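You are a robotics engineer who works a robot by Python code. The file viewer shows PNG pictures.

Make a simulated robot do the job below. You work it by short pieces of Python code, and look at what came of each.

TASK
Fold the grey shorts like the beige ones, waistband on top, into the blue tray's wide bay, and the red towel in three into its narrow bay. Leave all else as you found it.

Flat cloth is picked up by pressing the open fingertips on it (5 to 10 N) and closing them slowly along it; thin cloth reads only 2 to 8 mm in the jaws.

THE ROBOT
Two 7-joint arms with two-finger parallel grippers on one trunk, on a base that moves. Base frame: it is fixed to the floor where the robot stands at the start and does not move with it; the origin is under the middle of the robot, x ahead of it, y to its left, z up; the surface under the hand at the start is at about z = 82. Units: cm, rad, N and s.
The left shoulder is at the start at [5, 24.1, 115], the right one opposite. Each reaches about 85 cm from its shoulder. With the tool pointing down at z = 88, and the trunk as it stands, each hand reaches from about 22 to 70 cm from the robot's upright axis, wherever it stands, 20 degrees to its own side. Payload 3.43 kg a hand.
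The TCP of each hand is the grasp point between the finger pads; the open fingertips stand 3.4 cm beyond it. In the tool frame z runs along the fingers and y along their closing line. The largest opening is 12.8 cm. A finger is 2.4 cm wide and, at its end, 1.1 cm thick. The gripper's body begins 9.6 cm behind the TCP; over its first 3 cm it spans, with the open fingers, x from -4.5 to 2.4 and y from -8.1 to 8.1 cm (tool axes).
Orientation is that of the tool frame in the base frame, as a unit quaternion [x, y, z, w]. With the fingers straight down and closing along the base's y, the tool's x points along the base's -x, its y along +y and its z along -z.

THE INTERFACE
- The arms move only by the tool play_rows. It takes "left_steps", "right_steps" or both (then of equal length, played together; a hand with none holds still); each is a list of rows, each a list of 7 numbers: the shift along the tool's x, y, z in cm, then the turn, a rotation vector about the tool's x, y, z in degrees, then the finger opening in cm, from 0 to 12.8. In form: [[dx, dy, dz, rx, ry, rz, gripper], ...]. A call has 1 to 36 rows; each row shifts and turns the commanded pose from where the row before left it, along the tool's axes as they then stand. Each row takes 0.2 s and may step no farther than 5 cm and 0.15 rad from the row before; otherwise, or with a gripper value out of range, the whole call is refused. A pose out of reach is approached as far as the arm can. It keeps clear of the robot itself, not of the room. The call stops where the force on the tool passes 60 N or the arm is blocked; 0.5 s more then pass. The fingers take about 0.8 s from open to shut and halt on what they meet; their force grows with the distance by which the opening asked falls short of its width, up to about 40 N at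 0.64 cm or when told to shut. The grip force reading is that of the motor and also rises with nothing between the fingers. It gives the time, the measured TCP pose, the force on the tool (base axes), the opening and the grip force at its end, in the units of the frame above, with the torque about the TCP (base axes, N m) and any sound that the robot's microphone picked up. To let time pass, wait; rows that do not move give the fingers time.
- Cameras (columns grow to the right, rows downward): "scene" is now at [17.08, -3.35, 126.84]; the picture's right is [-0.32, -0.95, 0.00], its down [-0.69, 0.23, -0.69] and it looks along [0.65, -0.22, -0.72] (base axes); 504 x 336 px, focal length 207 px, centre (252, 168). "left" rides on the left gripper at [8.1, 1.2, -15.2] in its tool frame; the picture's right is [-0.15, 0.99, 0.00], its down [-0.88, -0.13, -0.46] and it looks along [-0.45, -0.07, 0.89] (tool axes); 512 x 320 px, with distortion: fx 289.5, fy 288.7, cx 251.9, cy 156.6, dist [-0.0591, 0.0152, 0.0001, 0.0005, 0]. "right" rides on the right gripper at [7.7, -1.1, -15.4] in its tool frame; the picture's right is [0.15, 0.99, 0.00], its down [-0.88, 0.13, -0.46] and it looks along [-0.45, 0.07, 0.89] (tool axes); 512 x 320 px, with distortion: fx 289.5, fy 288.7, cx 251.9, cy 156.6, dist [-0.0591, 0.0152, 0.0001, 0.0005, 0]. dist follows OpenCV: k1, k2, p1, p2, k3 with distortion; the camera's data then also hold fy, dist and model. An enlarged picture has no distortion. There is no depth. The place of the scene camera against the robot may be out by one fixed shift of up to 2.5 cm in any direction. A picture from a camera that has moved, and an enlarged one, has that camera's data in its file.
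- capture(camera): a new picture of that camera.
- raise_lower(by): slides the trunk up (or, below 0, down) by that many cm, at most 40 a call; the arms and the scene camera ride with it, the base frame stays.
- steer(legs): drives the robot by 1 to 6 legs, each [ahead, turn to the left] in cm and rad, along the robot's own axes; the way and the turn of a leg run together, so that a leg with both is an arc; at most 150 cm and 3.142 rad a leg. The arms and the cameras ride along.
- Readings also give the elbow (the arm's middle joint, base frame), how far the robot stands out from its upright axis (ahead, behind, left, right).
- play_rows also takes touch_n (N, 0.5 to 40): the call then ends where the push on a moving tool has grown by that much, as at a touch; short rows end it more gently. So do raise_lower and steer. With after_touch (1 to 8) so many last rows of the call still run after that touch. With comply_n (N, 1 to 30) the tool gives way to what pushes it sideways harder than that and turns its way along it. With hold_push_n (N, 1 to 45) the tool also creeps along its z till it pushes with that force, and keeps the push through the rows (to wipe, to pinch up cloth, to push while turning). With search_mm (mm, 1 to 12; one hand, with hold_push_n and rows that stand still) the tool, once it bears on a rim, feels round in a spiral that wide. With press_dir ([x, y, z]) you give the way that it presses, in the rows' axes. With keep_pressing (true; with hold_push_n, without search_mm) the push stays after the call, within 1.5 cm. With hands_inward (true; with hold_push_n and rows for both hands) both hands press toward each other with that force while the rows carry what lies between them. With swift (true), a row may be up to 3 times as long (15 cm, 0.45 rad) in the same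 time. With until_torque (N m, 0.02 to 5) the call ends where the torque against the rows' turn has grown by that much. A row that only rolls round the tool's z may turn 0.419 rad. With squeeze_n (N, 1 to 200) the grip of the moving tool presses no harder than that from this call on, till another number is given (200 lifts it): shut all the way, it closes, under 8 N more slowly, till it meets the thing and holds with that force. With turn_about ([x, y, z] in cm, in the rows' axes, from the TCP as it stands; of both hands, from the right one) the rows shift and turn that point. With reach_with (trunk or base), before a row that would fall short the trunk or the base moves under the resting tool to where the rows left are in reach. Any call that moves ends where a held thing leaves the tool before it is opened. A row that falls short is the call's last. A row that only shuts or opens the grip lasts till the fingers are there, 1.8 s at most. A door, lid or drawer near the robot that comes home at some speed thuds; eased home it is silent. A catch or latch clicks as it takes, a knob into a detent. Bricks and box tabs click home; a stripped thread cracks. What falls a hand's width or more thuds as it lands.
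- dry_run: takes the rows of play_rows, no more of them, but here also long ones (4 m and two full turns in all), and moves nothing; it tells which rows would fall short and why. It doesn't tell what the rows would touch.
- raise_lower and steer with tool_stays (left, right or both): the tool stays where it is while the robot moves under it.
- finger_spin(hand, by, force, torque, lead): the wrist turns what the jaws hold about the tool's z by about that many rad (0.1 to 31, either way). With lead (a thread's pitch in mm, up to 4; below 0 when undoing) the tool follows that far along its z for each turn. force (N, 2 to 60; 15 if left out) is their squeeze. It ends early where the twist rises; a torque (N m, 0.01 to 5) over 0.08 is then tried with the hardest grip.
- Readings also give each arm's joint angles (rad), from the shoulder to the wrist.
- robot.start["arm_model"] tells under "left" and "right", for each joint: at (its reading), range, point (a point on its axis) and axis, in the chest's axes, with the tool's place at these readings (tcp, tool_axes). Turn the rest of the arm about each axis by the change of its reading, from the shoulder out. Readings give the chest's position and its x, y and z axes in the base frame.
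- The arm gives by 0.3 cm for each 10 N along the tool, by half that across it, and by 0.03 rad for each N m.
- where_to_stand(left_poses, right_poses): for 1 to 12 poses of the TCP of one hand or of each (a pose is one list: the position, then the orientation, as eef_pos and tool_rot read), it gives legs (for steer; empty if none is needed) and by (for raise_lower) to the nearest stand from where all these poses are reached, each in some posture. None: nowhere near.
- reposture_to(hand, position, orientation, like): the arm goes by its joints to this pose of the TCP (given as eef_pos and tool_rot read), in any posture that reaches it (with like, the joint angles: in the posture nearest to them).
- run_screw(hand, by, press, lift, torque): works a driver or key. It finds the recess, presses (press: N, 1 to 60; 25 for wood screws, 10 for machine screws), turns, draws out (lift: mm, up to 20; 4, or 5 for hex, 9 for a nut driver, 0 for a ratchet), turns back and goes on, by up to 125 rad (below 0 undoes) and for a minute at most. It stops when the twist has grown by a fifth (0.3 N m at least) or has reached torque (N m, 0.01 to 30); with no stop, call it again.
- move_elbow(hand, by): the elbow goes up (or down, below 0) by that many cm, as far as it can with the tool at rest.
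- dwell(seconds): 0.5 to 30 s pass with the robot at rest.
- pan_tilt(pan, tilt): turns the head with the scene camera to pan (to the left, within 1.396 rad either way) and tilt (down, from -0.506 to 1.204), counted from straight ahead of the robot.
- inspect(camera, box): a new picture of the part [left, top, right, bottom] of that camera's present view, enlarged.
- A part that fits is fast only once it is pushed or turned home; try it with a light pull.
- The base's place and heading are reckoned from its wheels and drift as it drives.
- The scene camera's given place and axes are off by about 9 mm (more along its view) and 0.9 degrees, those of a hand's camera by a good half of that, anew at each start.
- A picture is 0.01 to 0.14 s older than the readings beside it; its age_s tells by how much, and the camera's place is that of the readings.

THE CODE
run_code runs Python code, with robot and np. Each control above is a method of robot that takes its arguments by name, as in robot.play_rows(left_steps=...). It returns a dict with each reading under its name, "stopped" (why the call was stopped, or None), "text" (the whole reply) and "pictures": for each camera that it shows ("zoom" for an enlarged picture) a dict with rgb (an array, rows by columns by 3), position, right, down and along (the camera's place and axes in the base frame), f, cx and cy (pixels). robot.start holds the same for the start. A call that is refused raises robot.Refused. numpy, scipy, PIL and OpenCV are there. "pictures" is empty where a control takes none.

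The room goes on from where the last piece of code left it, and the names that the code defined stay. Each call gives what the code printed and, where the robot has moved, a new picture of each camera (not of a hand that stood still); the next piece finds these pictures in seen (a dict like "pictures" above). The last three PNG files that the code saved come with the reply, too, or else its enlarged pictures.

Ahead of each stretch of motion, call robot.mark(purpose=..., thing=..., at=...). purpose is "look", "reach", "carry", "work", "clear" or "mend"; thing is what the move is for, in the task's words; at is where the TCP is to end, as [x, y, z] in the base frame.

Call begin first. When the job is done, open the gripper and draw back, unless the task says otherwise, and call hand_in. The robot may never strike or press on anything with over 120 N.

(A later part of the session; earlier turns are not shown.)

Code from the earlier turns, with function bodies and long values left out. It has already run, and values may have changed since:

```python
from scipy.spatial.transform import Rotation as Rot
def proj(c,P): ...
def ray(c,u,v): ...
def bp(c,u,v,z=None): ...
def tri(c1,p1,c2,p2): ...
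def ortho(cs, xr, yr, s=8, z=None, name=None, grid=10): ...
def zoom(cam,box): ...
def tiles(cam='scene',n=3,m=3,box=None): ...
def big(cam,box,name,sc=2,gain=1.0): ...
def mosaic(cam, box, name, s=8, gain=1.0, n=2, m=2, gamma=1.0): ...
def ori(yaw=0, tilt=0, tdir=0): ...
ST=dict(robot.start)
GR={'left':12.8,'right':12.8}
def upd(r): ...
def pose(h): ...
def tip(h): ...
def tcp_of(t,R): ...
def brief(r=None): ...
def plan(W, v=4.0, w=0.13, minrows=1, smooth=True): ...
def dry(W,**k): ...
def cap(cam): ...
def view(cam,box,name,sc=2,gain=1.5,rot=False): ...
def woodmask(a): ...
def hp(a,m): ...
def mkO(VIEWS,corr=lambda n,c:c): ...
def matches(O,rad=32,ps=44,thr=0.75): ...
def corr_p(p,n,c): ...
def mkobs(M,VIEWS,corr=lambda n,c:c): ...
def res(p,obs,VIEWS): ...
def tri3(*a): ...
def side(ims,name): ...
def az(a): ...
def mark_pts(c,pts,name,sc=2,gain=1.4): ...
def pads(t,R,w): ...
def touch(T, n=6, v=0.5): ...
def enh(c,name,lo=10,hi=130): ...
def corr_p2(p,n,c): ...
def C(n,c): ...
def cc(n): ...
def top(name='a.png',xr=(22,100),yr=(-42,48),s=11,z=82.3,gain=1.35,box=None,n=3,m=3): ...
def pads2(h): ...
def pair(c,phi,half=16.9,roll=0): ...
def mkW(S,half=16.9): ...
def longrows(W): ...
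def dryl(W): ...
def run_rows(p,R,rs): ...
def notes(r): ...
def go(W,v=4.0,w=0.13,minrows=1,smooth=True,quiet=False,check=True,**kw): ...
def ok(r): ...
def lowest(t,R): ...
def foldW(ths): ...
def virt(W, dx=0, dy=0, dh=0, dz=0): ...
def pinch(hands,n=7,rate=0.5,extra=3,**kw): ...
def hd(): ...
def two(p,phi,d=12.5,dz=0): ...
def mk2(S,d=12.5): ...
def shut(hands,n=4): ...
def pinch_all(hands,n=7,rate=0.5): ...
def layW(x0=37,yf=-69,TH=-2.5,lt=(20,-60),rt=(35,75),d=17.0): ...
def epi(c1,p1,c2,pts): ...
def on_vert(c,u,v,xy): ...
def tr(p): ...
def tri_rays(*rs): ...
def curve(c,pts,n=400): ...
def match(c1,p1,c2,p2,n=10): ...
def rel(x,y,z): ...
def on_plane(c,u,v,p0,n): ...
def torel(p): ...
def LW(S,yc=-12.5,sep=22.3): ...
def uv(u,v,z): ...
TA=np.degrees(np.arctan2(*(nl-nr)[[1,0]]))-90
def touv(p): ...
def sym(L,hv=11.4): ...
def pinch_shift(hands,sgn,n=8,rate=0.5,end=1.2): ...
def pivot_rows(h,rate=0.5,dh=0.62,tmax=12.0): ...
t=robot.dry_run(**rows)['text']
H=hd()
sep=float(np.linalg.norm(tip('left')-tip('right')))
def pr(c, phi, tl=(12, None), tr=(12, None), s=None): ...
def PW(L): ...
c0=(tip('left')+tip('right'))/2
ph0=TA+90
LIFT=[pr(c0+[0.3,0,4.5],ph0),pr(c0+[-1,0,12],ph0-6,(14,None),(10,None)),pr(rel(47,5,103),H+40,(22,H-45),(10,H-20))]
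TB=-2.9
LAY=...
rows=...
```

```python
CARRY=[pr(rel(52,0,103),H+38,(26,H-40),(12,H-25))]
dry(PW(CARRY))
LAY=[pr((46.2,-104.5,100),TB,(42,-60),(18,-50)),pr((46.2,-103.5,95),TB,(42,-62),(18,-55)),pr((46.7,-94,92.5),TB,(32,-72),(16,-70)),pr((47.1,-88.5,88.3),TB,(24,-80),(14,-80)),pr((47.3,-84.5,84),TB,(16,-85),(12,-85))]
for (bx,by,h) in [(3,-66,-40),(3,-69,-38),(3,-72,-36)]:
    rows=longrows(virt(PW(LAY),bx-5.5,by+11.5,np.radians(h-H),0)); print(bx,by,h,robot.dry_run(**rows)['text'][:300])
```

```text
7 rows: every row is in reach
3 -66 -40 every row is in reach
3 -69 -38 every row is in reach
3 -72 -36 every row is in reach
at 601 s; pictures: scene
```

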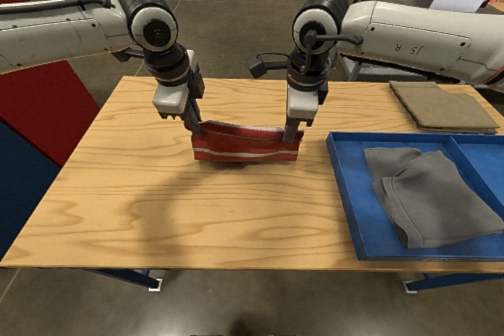

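```python
robot.mark(purpose='carry',thing='red towel',at=[36,-85,87])
r=go(PW(CARRY),v=2.2,w=0.08)
if ok(r):
    r=upd(robot.steer(legs=[[-9,-0.35],[0,-1.14]])); brief(r)
```

```text
t 603.4 stopped: None base [5.45, -11.76, -0.048] chest [5.65, -11.49, 122.45]
  left tip [ 66.7  -7.4 103. ] z [ 0.32 -0.29 -0.9 ] y [ 0.51 -0.75  0.43] F [-1.1, -0.3, 0.5] w 0.84 gf 33.5 q [1.61, 0.51, -1.47, 1.47, 1.47, -1.25, -1.5]
  right tip [ 48.4 -20.4 103. ] z [ 0.18 -0.1  -0.98] y [ 0.56 -0.81  0.18] F [-0.6, 0.5, 0.3] w 0.96 gf 33.6 q [1.7, 0.39, -1.49, 1.88, -1.61, 1.73, 0.82]
  > left joints allow a turn about the tool's z of: [1.396, -4.538]
  > right joints allow a turn about the tool's z of: [2.094, -3.665]
t 608.2 stopped: None base [-3.33, -9.3, -1.555] chest [-3.2, -9.44, 122.45]
  left tip [  4.6 -70.3 102.9] z [-0.28 -0.35 -0.9 ] y [-0.72 -0.55  0.43] F [-1.1, 0.3, 0.2] w 0.8 gf 31.7 q [1.6, 0.52, -1.47, 1.47, 1.46, -1.25, -1.51]
  right tip [ -9.5 -52.7 102.9] z [-0.09 -0.19 -0.98] y [-0.77 -0.61  0.18] F [-1.1, -0.3, -1.1] w 0.88 gf 31.8 q [1.7, 0.39, -1.49, 1.88, -1.61, 1.73, 0.82]
at 609 s; pictures: scene, right, left
```

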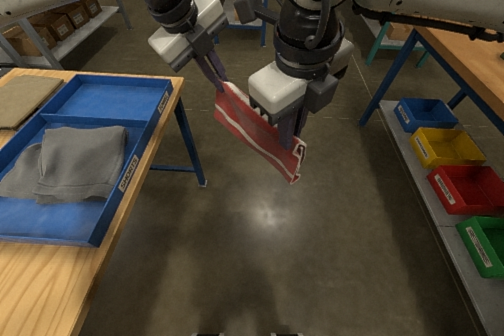

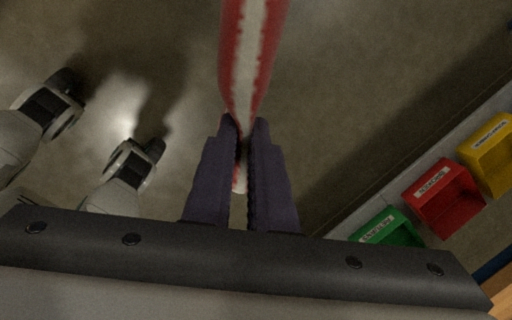

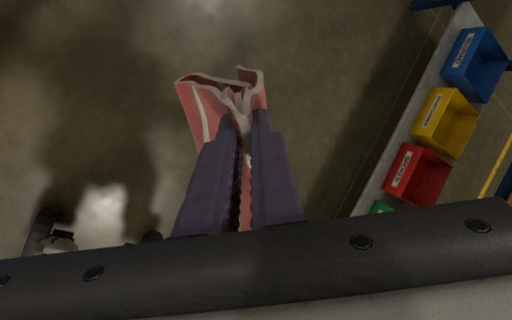

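```python
r=upd(robot.steer(legs=[[51,0],[10,0.89]])); brief(r)
ts=top('a.png',xr=(20,80),yr=(-118,-58),z=86.3,s=13,gain=1.5)
b=view('left',[130,0,400,190],'b.png',sc=1.3,gain=1.8)
```

```text
t 614.7 stopped: None base [2.27, -69.16, -0.668] chest [2.12, -69.52, 122.45]
  left tip [  54.2 -101.8  102.9] z [ 0.1  -0.43 -0.9 ] y [-0.03 -0.9   0.43] F [-0.9, 0.3, 1.5] w 0.8 gf 30.3 q [1.6, 0.52, -1.47, 1.48, 1.46, -1.25, -1.5]
  right tip [  31.7 -101.7  102.9] z [ 0.09 -0.18 -0.98] y [-0.01 -0.98  0.18] F [-0.6, 0.4, 1.2] w 0.88 gf 31.6 q [1.7, 0.39, -1.49, 1.88, -1.61, 1.73, 0.82]
at 615 s; pictures: scene, right, left, a.png, b.png
```

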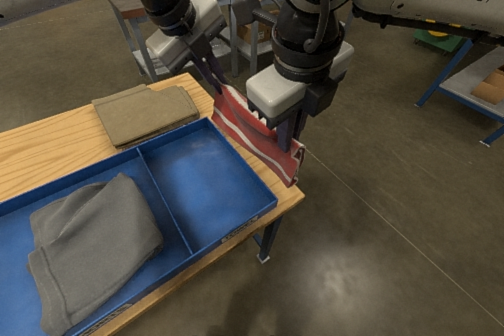

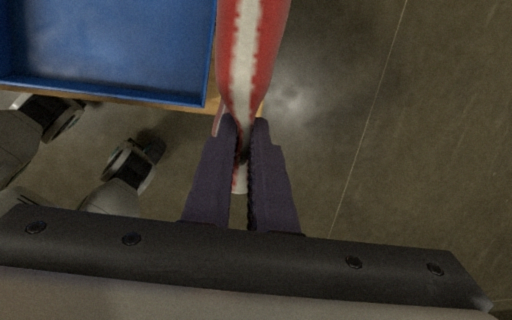

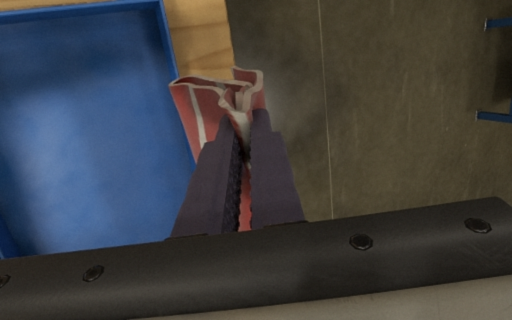

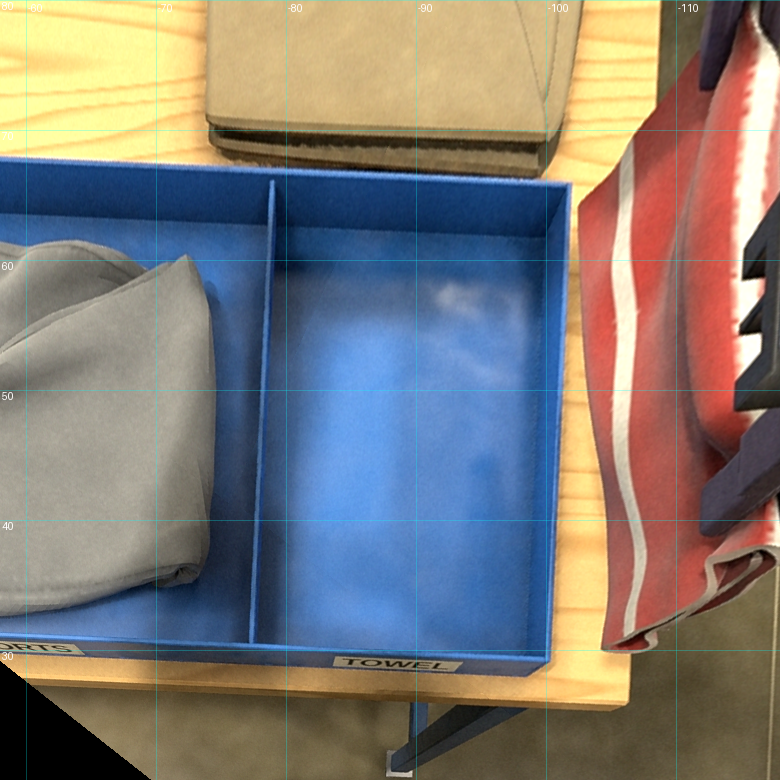

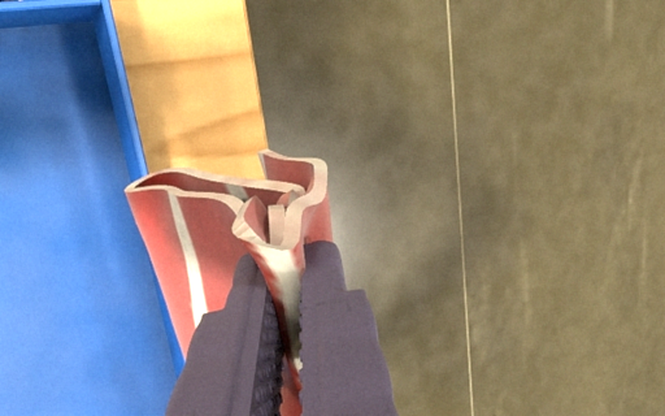

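```python
TB=-2.5
def bay(y,z): return (48.0+(y+89.65)*np.tan(np.radians(2.5)),y,z)
LAY=[pr(bay(-106.5,100),TB,(42,-62),(18,-60)),pr(bay(-106,95.5),TB,(44,-66),(22,-68)),pr(bay(-100,94.3),TB,(40,-70),(22,-74)),
     pr(bay(-94,91.8),TB,(33,-76),(20,-80)),pr(bay(-89.5,87.6),TB,(24,-84),(17,-86)),pr(bay(-86.7,84.0),TB,(15,-90),(14,-90))]
rows=plan(PW(LAY),v=1.6,w=0.08); t=robot.dry_run(**rows)['text']; print(len(rows['left_steps']),t)
if 'every row' in t:
    robot.mark(purpose='carry',thing='red towel',at=[float(x) for x in tcp_of(*LAY[-1][1])])
    r=go(PW(LAY[:5]),v=1.6,w=0.08)
    ts=top('a.png',xr=(25,72),yr=(-110,-70),z=83,s=17,gain=1.6)
    b=view('left',[130,0,420,190],'b.png',sc=1.5,gain=1.8)
    c_=view('right',[130,0,420,200],'c.png',sc=1.5,gain=1.8)
```

```text
23 every row is in reach
t 619.7 stopped: None base [2.27, -69.17, -0.668] chest [2.11, -69.52, 122.47]
  left tip [ 59.3 -90.   87.5] z [ 0.04 -0.41 -0.91] y [-0.05 -0.91  0.4 ] F [-0.6, -0.8, 1.0] w 0.76 gf 30.5 q [1.36, 0.83, -1.6, 1.56, 1.46, -0.97, -1.78]
  right tip [ 36.7 -89.   87.5] z [ 0.02 -0.29 -0.96] y [-0.05 -0.96  0.29] F [0.0, -0.7, 0.4] w 0.88 gf 31.4 q [1.43, -0.14, -1.73, 1.52, -1.88, 1.67, 1.06]
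  > left joints allow a turn about the tool's z of: [1.222, -4.712]
  > right joints allow a turn about the tool's z of: [2.094, -4.014]
at 620 s; pictures: scene, right, left, a.png, b.png, c.png
```

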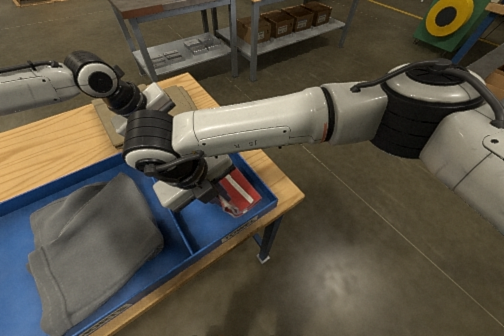

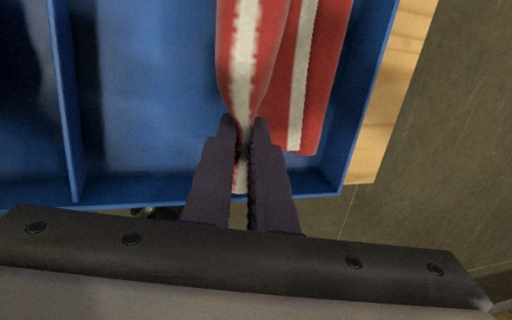

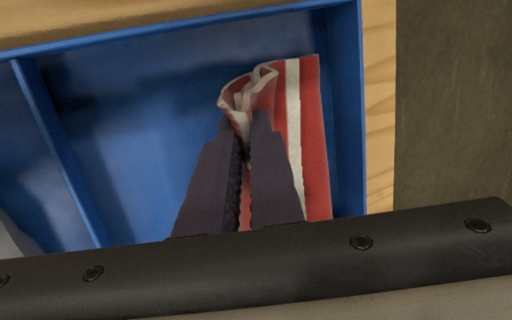

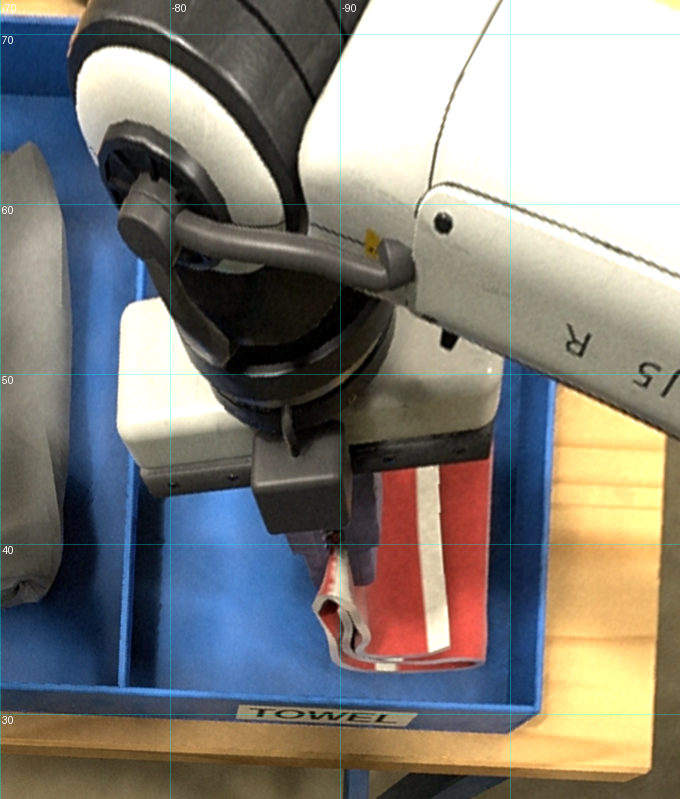

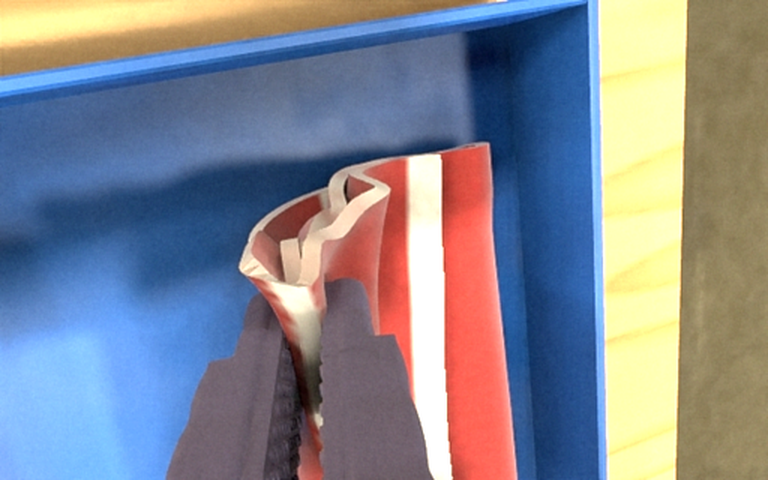

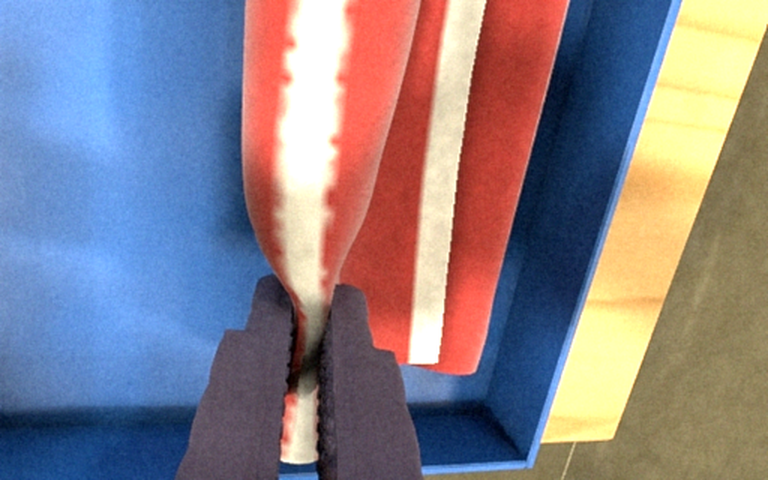

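```python
r=go(PW([pr(bay(-86.3,83.8),TB,(12,-90),(12,-90))]),v=1.0,w=0.06)
b=view('left',[130,0,420,190],'b.png',sc=1.5,gain=1.8)
c_=view('right',[130,0,420,200],'c.png',sc=1.5,gain=1.8)
a=view('scene',[180,160,290,235],'a.png',sc=1.6,gain=1.7)
```

```text
t 621.3 stopped: None base [2.27, -69.17, -0.668] chest [2.1, -69.51, 122.41]
  left tip [ 59.4 -86.8  83.9] z [ 0.   -0.21 -0.98] y [-0.04 -0.98  0.2 ] F [-0.1, -0.8, 2.1] w 0.8 gf 31.0 q [1.39, 0.74, -1.67, 1.42, 1.51, -1.12, -1.83]
  right tip [ 36.8 -85.8  83.9] z [-0.   -0.21 -0.98] y [-0.03 -0.98  0.21] F [-1.4, 0.7, 1.4] w 0.92 gf 31.7 q [1.35, -0.19, -1.74, 1.43, -1.89, 1.59, 1.03]
  > left joints allow a turn about the tool's z of: [1.047, -4.887]
  > right joints allow a turn about the tool's z of: [2.269, -4.014]
at 621 s; pictures: scene, right, left, b.png, c.png, a.png
```

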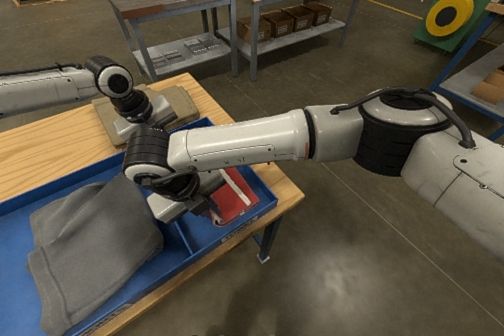

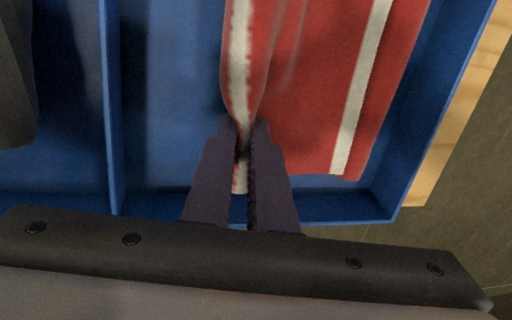

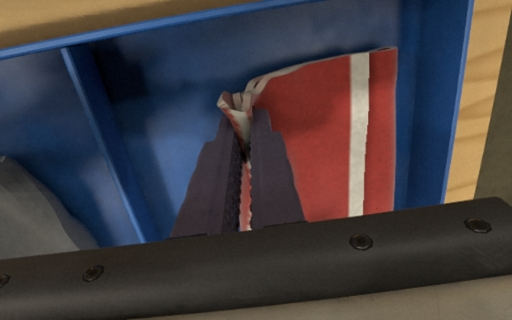

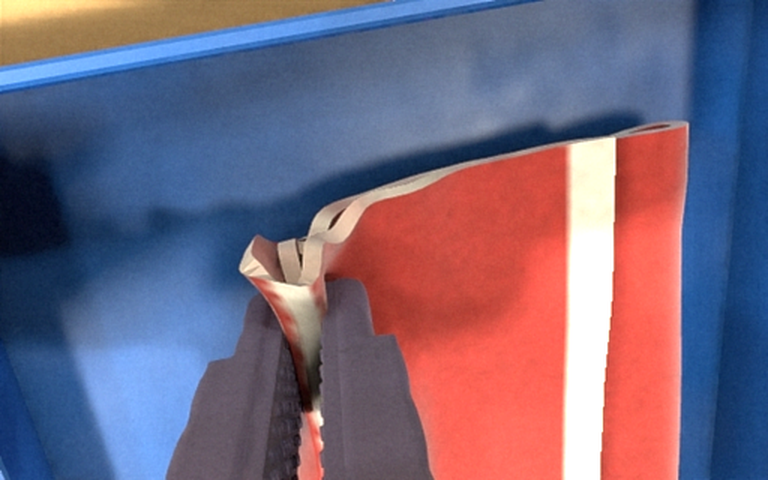

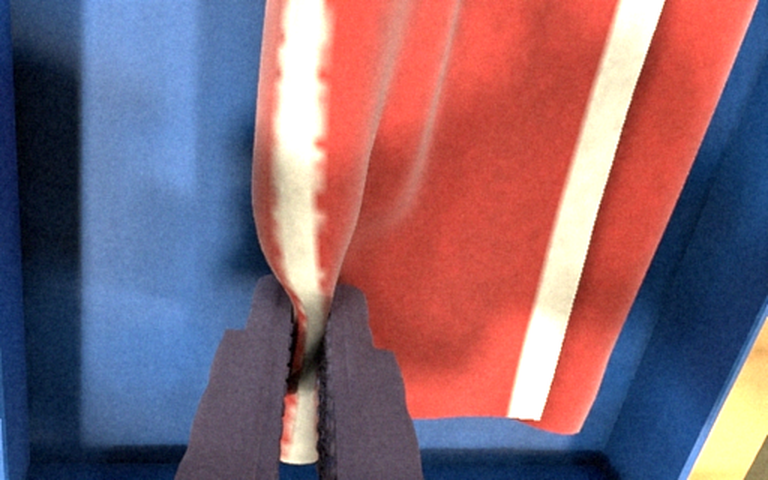

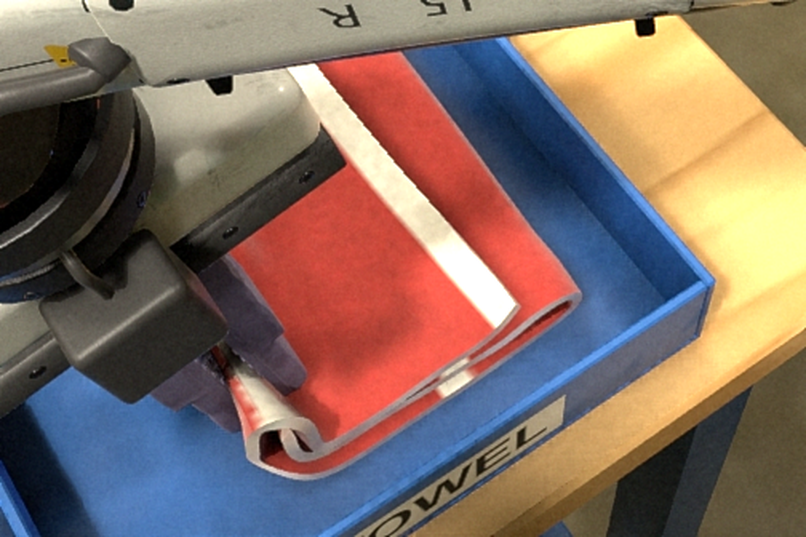

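```python
robot.mark(purpose='clear',thing='red towel',at=[float(x) for x in tcp_of(*pr(bay(-84.6,84.2),TB)[1])])
a_,b_=pr(bay(-84.7,84.2),TB,(3,-90),(3,-90))
r=go({'left':[(*a_,5.6)],'right':[(*b_,5.6)]},v=0.3,w=0.04,minrows=6)
b=view('left',[130,0,460,200],'b.png',sc=1.5,gain=1.8)
c_=view('right',[130,0,440,210],'c.png',sc=1.5,gain=1.8)
a=view('scene',[180,160,290,245],'a.png',sc=1.6,gain=1.7)
```

```text
t 623.0 stopped: None base [2.27, -69.17, -0.666] chest [2.12, -69.49, 122.4]
  left tip [ 59.6 -85.2  84.2] z [ 0.   -0.06 -1.  ] y [-0.04 -1.    0.06] F [-0.4, 0.3, 0.4] w 5.56 gf 0.0 q [1.42, 0.66, -1.7, 1.35, 1.52, -1.27, -1.82]
  right tip [ 36.9 -84.2  84.1] z [-0.   -0.05 -1.  ] y [-0.05 -1.    0.05] F [-0.5, 0.5, 0.6] w 5.56 gf 0.1 q [1.32, -0.11, -1.67, 1.46, -1.84, 1.51, 0.98]
  > left joints allow a turn about the tool's z of: [1.047, -4.712]
  > right joints allow a turn about the tool's z of: [2.094, -4.014]
at 623 s; pictures: scene, right, left, b.png, c.png, a.png
```

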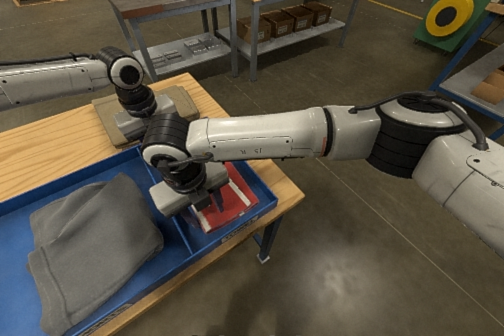

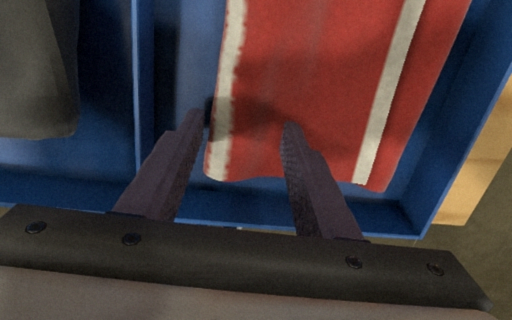

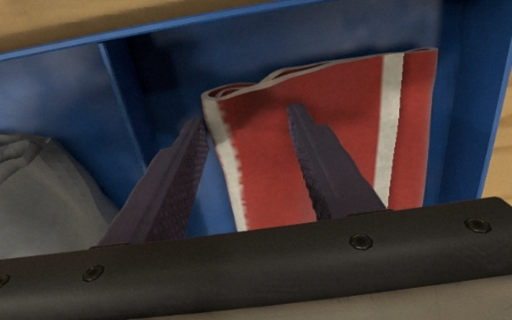

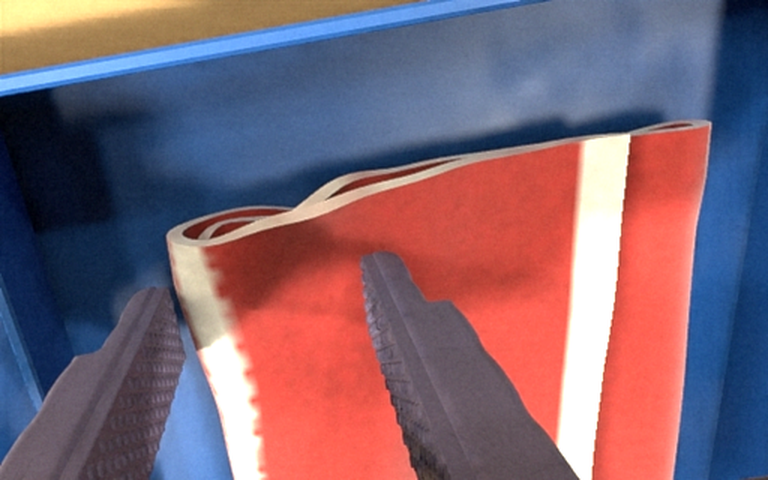

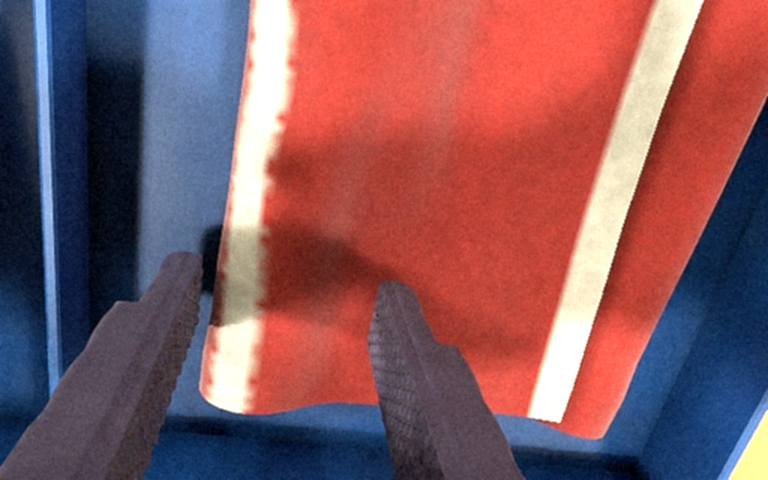

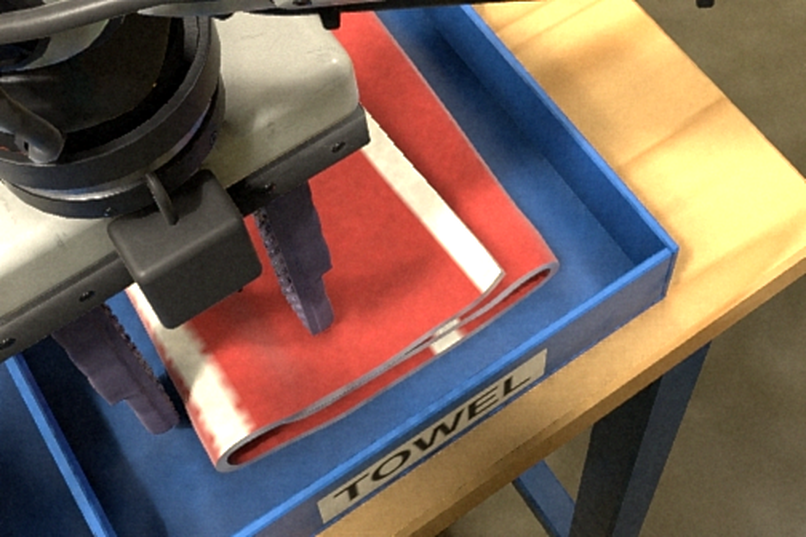

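```python
Bl=C('left',b); Br=C('right',c_)
for n,c,p,z in [('L near fold',Bl,(168,238),84.3),('L stripe',Bl,(195,280),85),('L hem',Bl,(630,135),84.2),('L far fold',Bl,(711,123),83.3),
                ('R near fold',Br,(201,390),84.3),('R stripe',Br,(233,400),85),('R hem',Br,(560,422),84.2),('R far fold',Br,(605,435),83.3),('R hem mid',Br,(700,5),84.3),('R far mid',Br,(767,100),83.4),('R near mid',Br,(250,5),84.3)]:
    print(n,bp(c,*p,z).round(1))
b2=view('left',[190,50,330,130],'b.png',sc=1.6,gain=2.0)
a=view('scene',[200,195,270,240],'a.png',sc=1.6,gain=1.8)
```

```text
L near fold [ 62.5 -83.   84.3]
L stripe [ 61.4 -83.5  85. ]
L hem [ 62.5 -95.9  84.2]
L far fold [ 62.2 -98.7  83.3]
R near fold [ 33.6 -81.5  84.3]
R stripe [ 33.7 -82.6  85. ]
R hem [ 33.1 -94.6  84.2]
R far fold [ 32.  -97.1  83.3]
R hem mid [ 46.5 -94.5  84.3]
R far mid [ 44.4 -98.1  83.4]
R near mid [ 45.3 -82.4  84.3]
at 623 s; pictures: b.png, a.png
```

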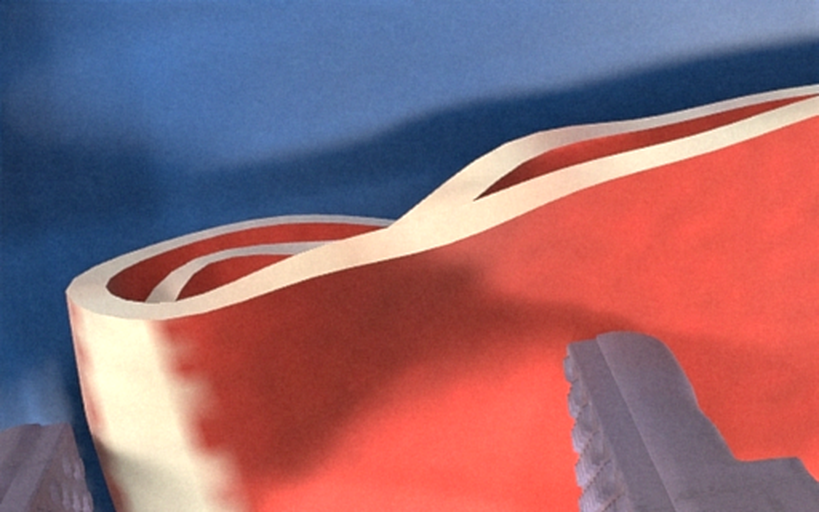

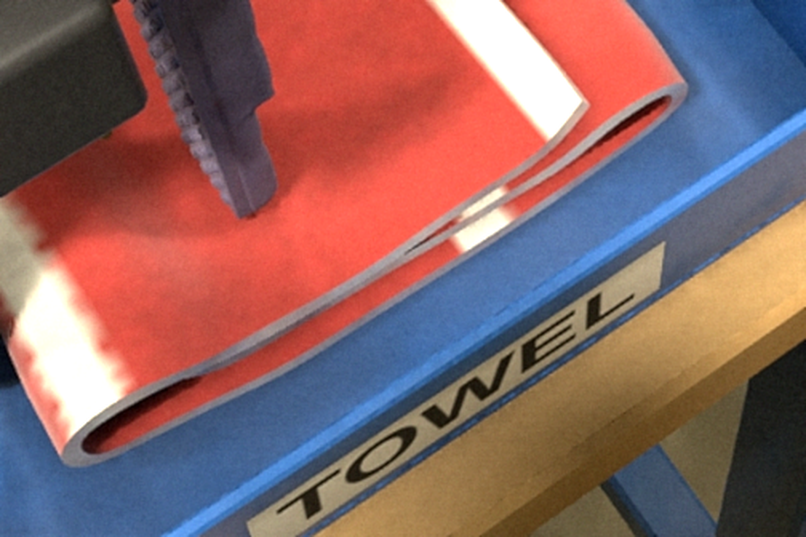

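```python
L1=[pr(bay(-85.2,88),TB,(6,-90),(4,-90)),pr(bay(-93.5,91.5),TB,(14,-85),(5,-85),s=24.5)]
W={'left':[(*L1[0][0],5.6),(*L1[1][0],4.0)],'right':[(*L1[0][1],5.6),(*L1[1][1],4.0)]}
r=go(W,v=2.2,w=0.08)
b=view('left',[60,20,400,230],'b.png',sc=1.8,gain=1.8); Bl=C('left',b)
c_=view('right',[60,0,400,230],'c.png',sc=1.8,gain=1.8); Br=C('right',c_)
a=view('scene',[180,170,280,245],'a.png',sc=1.8,gain=1.7); A=C('scene',a)
```

```text
t 624.6 stopped: None base [2.27, -69.17, -0.666] chest [2.11, -69.5, 122.07]
  left tip [ 60.  -94.1  91.4] z [ 0.01 -0.23 -0.97] y [-0.05 -0.97  0.23] F [0.0, -0.4, 0.6] w 3.96 gf 0.1 q [1.51, 0.56, -1.61, 1.25, 1.58, -1.25, -1.84]
  right tip [ 35.6 -92.9  91.6] z [ 0.01 -0.09 -1.  ] y [-0.04 -1.    0.09] F [-0.8, -0.5, 1.7] w 3.96 gf 0.0 q [1.46, 0.12, -1.57, 1.66, -1.74, 1.63, 0.9]
  > left joints allow a turn about the tool's z of: [1.047, -4.712]
  > right joints allow a turn about the tool's z of: [2.269, -3.84]
at 625 s; pictures: scene, right, left, b.png, c.png, a.png
```

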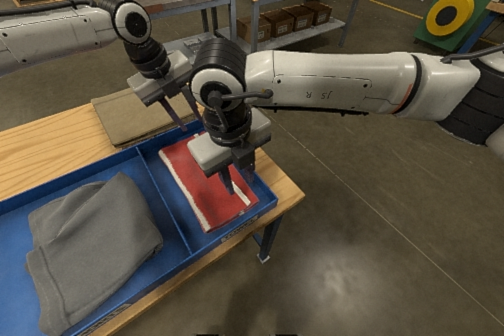

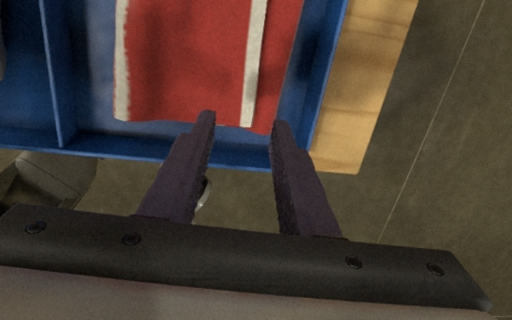

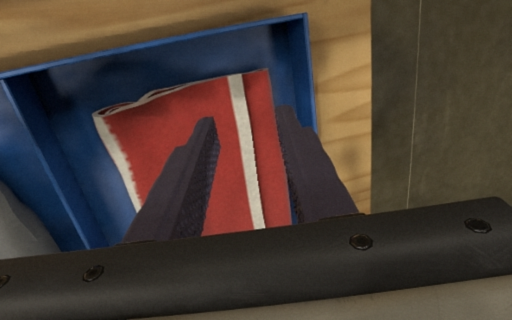

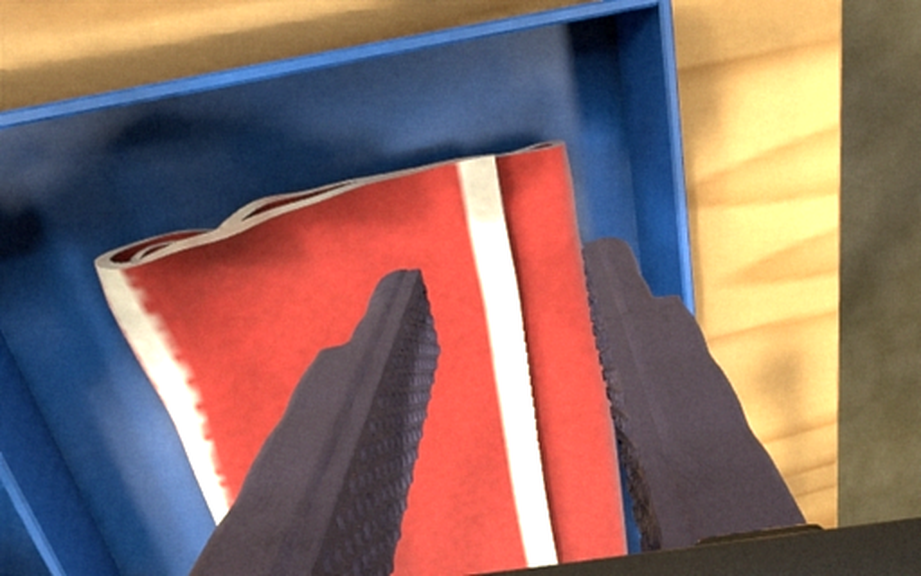

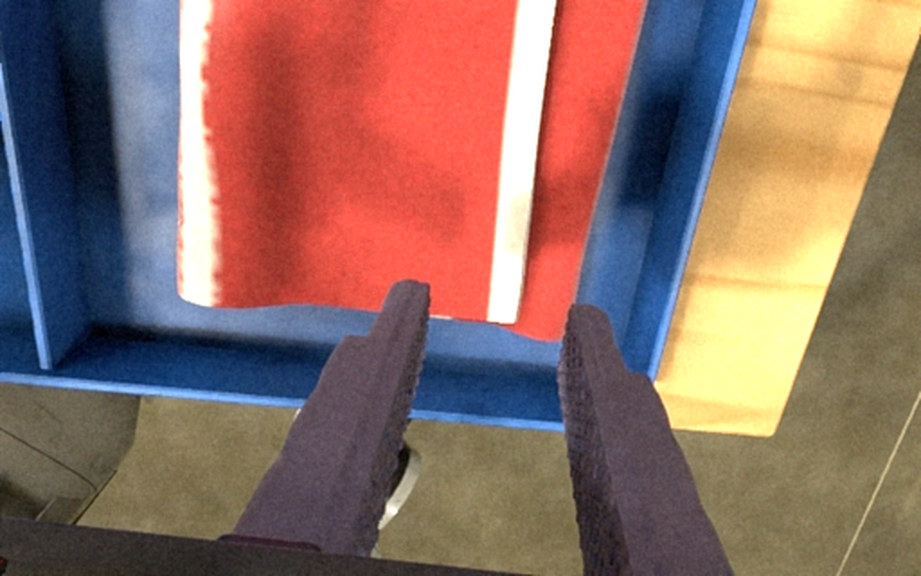

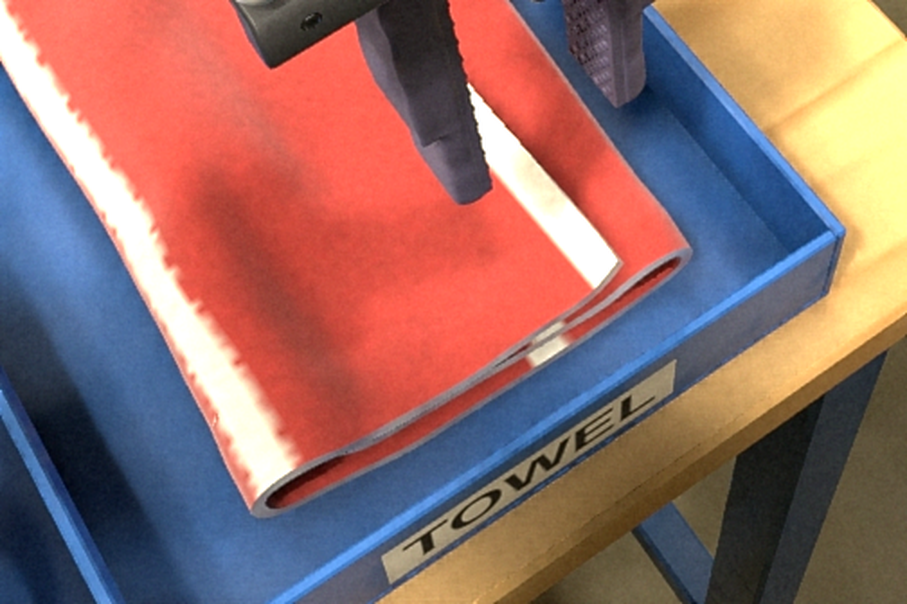

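```python
print('R near',tri3((A,(251,508)),(Br,(178,294))))
print('R stripe',tri3((A,(285,476)),(Br,(200,304))))
print('R far',tri3((A,(690,252)),(Br,(562,339))))
print('R hem',tri3((A,(620,262)),(Br,(518,323))))
print('R stripe2',tri3((A,(548,358)),(Br,(437,317))))
a2=view('scene',[145,120,225,180],'a.png',sc=2,gain=1.8); A2=C('scene',a2)
b2=view('left',[85,60,285,130],'b.png',sc=2,gain=2.0); Bl2=C('left',b2)
```

```text
R near (array([ 33.5, -81.6,  84.7]), [0.15, 0.15])
R stripe (array([ 33.4, -82.7,  85.5]), [0.24, 0.24])
R far (array([ 32.4, -96.7,  83.8]), [0.21, 0.21])
R hem (array([ 33.2, -94.6,  84.5]), [0.14, 0.14])
R stripe2 (array([ 32.6, -91.4,  82.8]), [0.14, 0.14])
at 625 s; pictures: a.png, b.png
```

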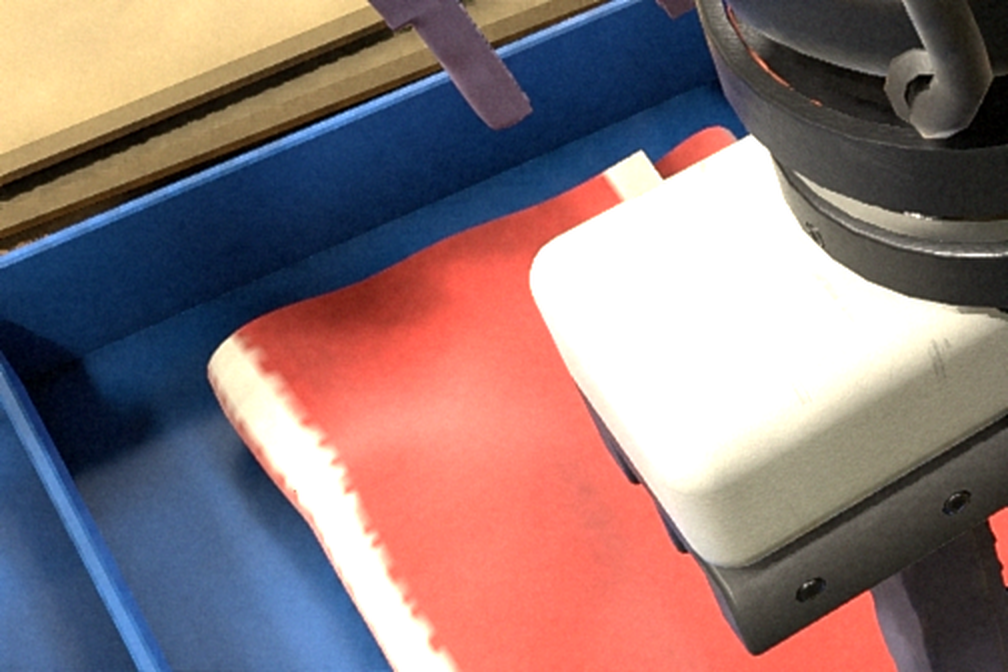

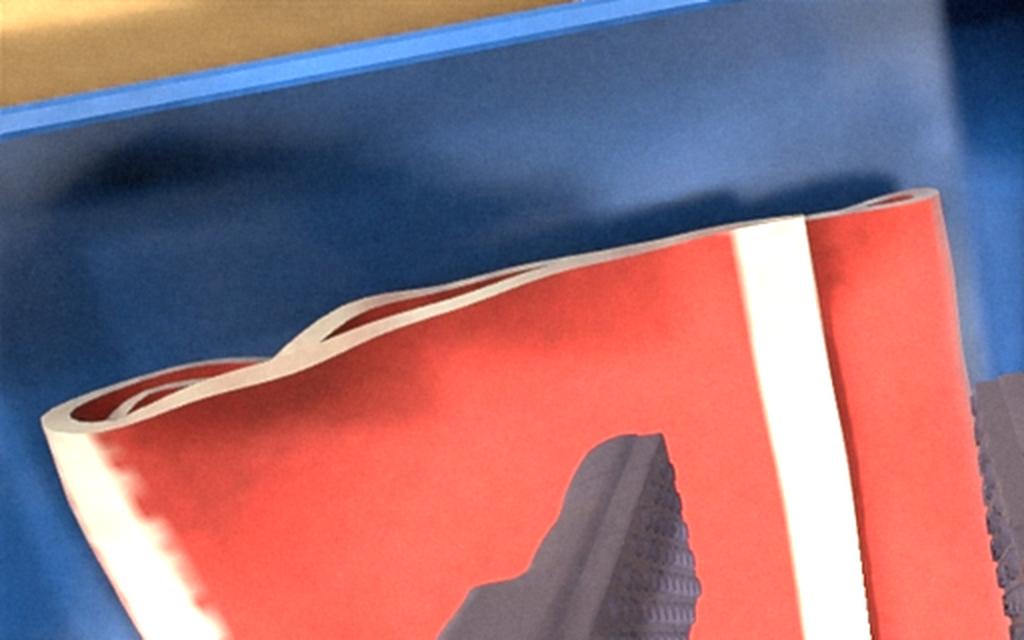

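```python
print('hem L',bp(Bl,497,157,84.4).round(1),bp(Bl,510,270,84.4).round(1),bp(Bl,555,560,84.3).round(1),'far L',bp(Bl,566,146,83.6).round(1),bp(Bl,583,245,83.6).round(1))
print('hem R',bp(Br,518,323,84.4).round(1),bp(Br,526,250,84.4).round(1),bp(Br,555,10,84.3).round(1),'far R',bp(Br,578,290,83.6).round(1))
RH=ori(TB-180,3,87.5)
pl=np.array([59.8,-94.35,0]); pr_=np.array([35.7,-93.25,0])
W={'left':[(pl+[0,0,86.5],RH,3.7),(pl+[0,0,84.9],RH,3.7),(pl+[0,0,83.7],RH,3.7)],'right':[(pr_+[0,0,86.5],RH,3.7),(pr_+[0,0,84.9],RH,3.7),(pr_+[0,0,83.7],RH,3.7)]}
print(robot.dry_run(**plan(W,v=1.5,w=0.08))['text'])
```

```text
hem L [ 62.5 -95.9  84.4] [ 58.7 -95.5  84.4] [ 46.  -94.6  84.3] far L [ 62.1 -98.5  83.6] [ 58.6 -98.4  83.6]
hem R [ 33.2 -94.5  84.4] [ 36.2 -94.5  84.4] [ 44.5 -94.5  84.3] far R [ 34.5 -96.9  83.6]
every row is in reach
at 625 s; pictures: scene
```

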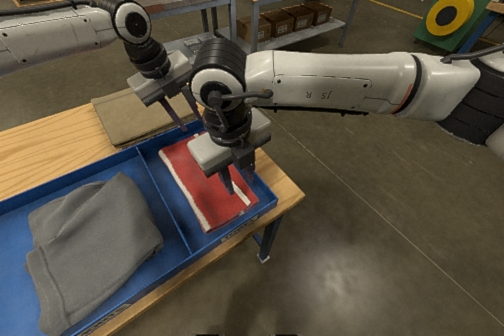

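```python
pl=np.array([57.5,-94.1,0]); pr_=np.array([38.2,-93.2,0])
W={'left':[(pl+[0,0,86.5],RH,3.7),(pl+[0,0,83.75],RH,3.7)],'right':[(pr_+[0,0,86.5],RH,3.7),(pr_+[0,0,83.75],RH,3.7)]}
robot.mark(purpose='mend',thing='red towel',at=[float(x) for x in tcp_of(pr_+[0,0,83.75],RH)])
r=go(W,v=[1.8,0.7],w=0.08)
b=view('left',[150,30,370,190],'b.png',sc=1.5,gain=1.9)
c_=view('right',[150,30,370,210],'c.png',sc=1.5,gain=1.9)
a=view('scene',[205,175,270,225],'a.png',sc=1.6,gain=1.7)
```

```text
t 626.5 stopped: None base [2.27, -69.17, -0.666] chest [2.11, -69.49, 122.3]
  left tip [ 57.6 -94.1  83.8] z [ 0.01  0.04 -1.  ] y [-0.04 -1.   -0.04] F [1.2, 0.2, 0.7] w 3.68 gf 0.0 q [1.43, 0.26, -1.72, 0.92, 1.56, -1.38, -1.85]
  right tip [ 38.2 -93.2  83.8] z [ 0.    0.05 -1.  ] y [-0.05 -1.   -0.05] F [-1.1, -0.9, 1.0] w 3.68 gf 0.0 q [1.31, 0.12, -1.6, 1.44, -1.78, 1.44, 0.71]
  > left joints allow a turn about the tool's z of: [1.047, -4.887]
  > right joints allow a turn about the tool's z of: [2.618, -3.665]
at 627 s; pictures: scene, right, left, b.png, c.png, a.png
```

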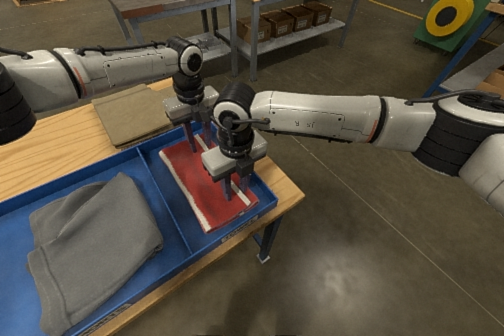

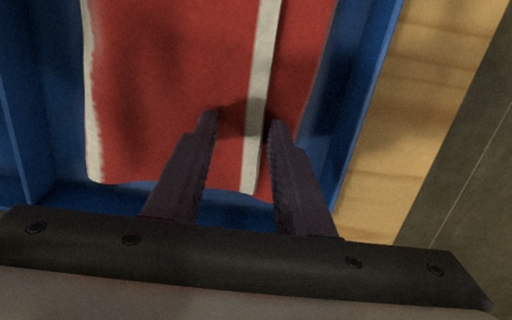

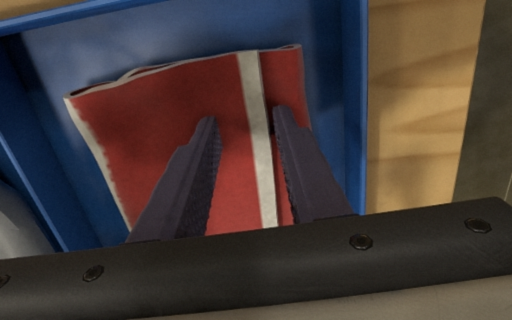

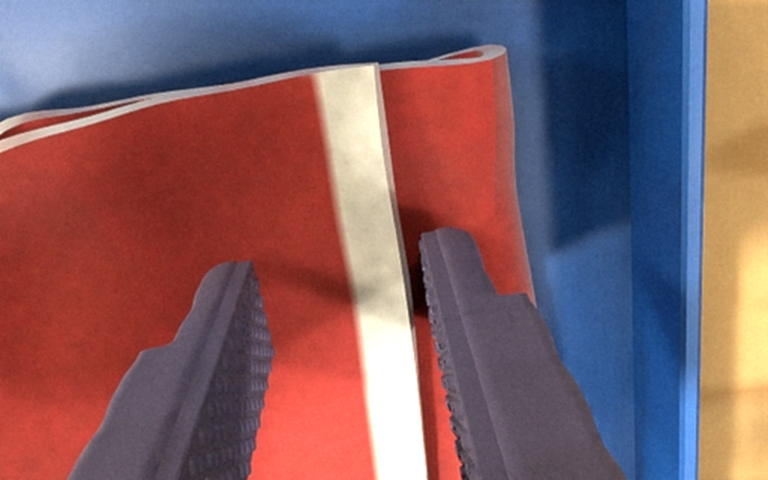

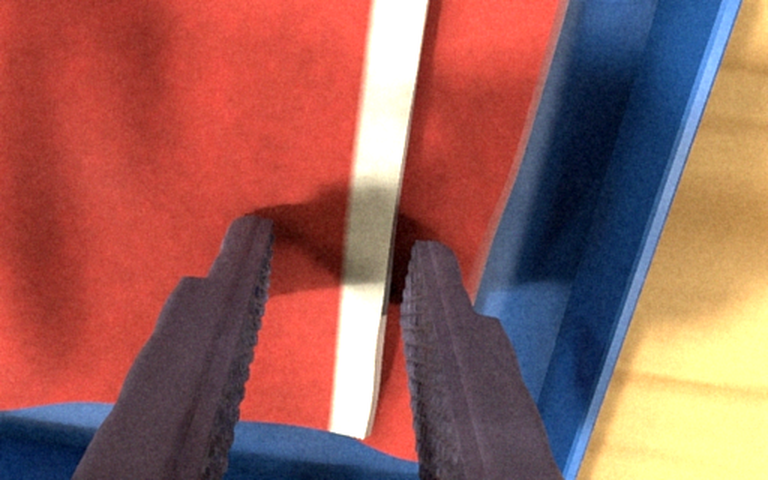

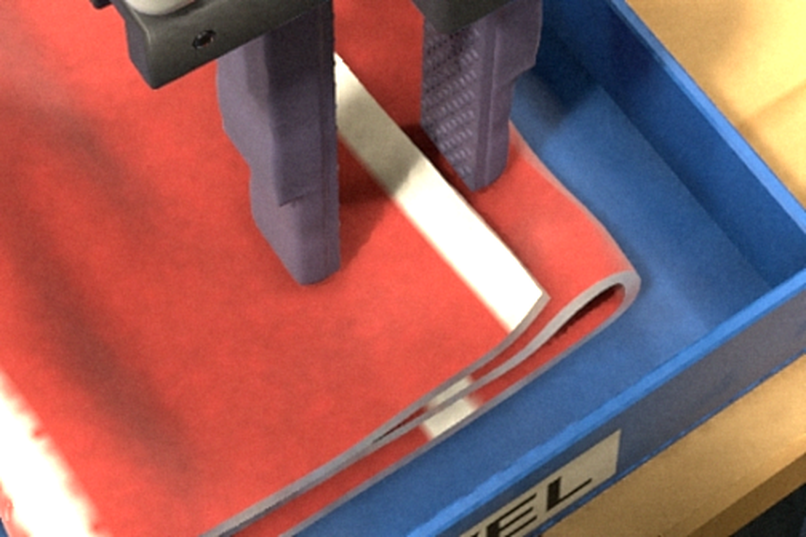

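```python
rows=[[0,0,0.03 if k<4 else 0,0,0,0,float(g)] for k,g in enumerate(np.linspace(3.7,0,9)[1:])]+[[0,0,0,0,0,0,0]]*3
r=upd(robot.play_rows(left_steps=rows,right_steps=rows)); brief(r)
for h in('left','right'): GR[h]=0.0 if not r['stopped'] else float(ST[h+'_width'])
b=view('left',[150,30,370,190],'b.png',sc=1.5,gain=1.9)
c_=view('right',[150,30,370,210],'c.png',sc=1.5,gain=1.9)
a=view('scene',[200,175,270,235],'a.png',sc=1.6,gain=1.7)
```

```text
t 632.3 stopped: None base [2.27, -69.17, -0.666] chest [2.06, -69.47, 122.3]
  left tip [ 57.5 -94.1  83.8] z [ 0.01  0.05 -1.  ] y [-0.05 -1.   -0.05] F [0.0, 1.5, 2.6] w 0.36 gf 40.4 q [1.43, 0.26, -1.72, 0.91, 1.56, -1.38, -1.86]
  right tip [ 38.3 -93.1  83.8] z [ 0.    0.05 -1.  ] y [-0.05 -1.   -0.05] F [1.1, 1.4, 4.2] w 0.32 gf 39.8 q [1.31, 0.12, -1.61, 1.44, -1.78, 1.44, 0.71]
  > left joints allow a turn about the tool's z of: [1.047, -4.887]
  > right joints allow a turn about the tool's z of: [2.793, -3.665]
at 632 s; pictures: scene, right, left, b.png, c.png, a.png
```

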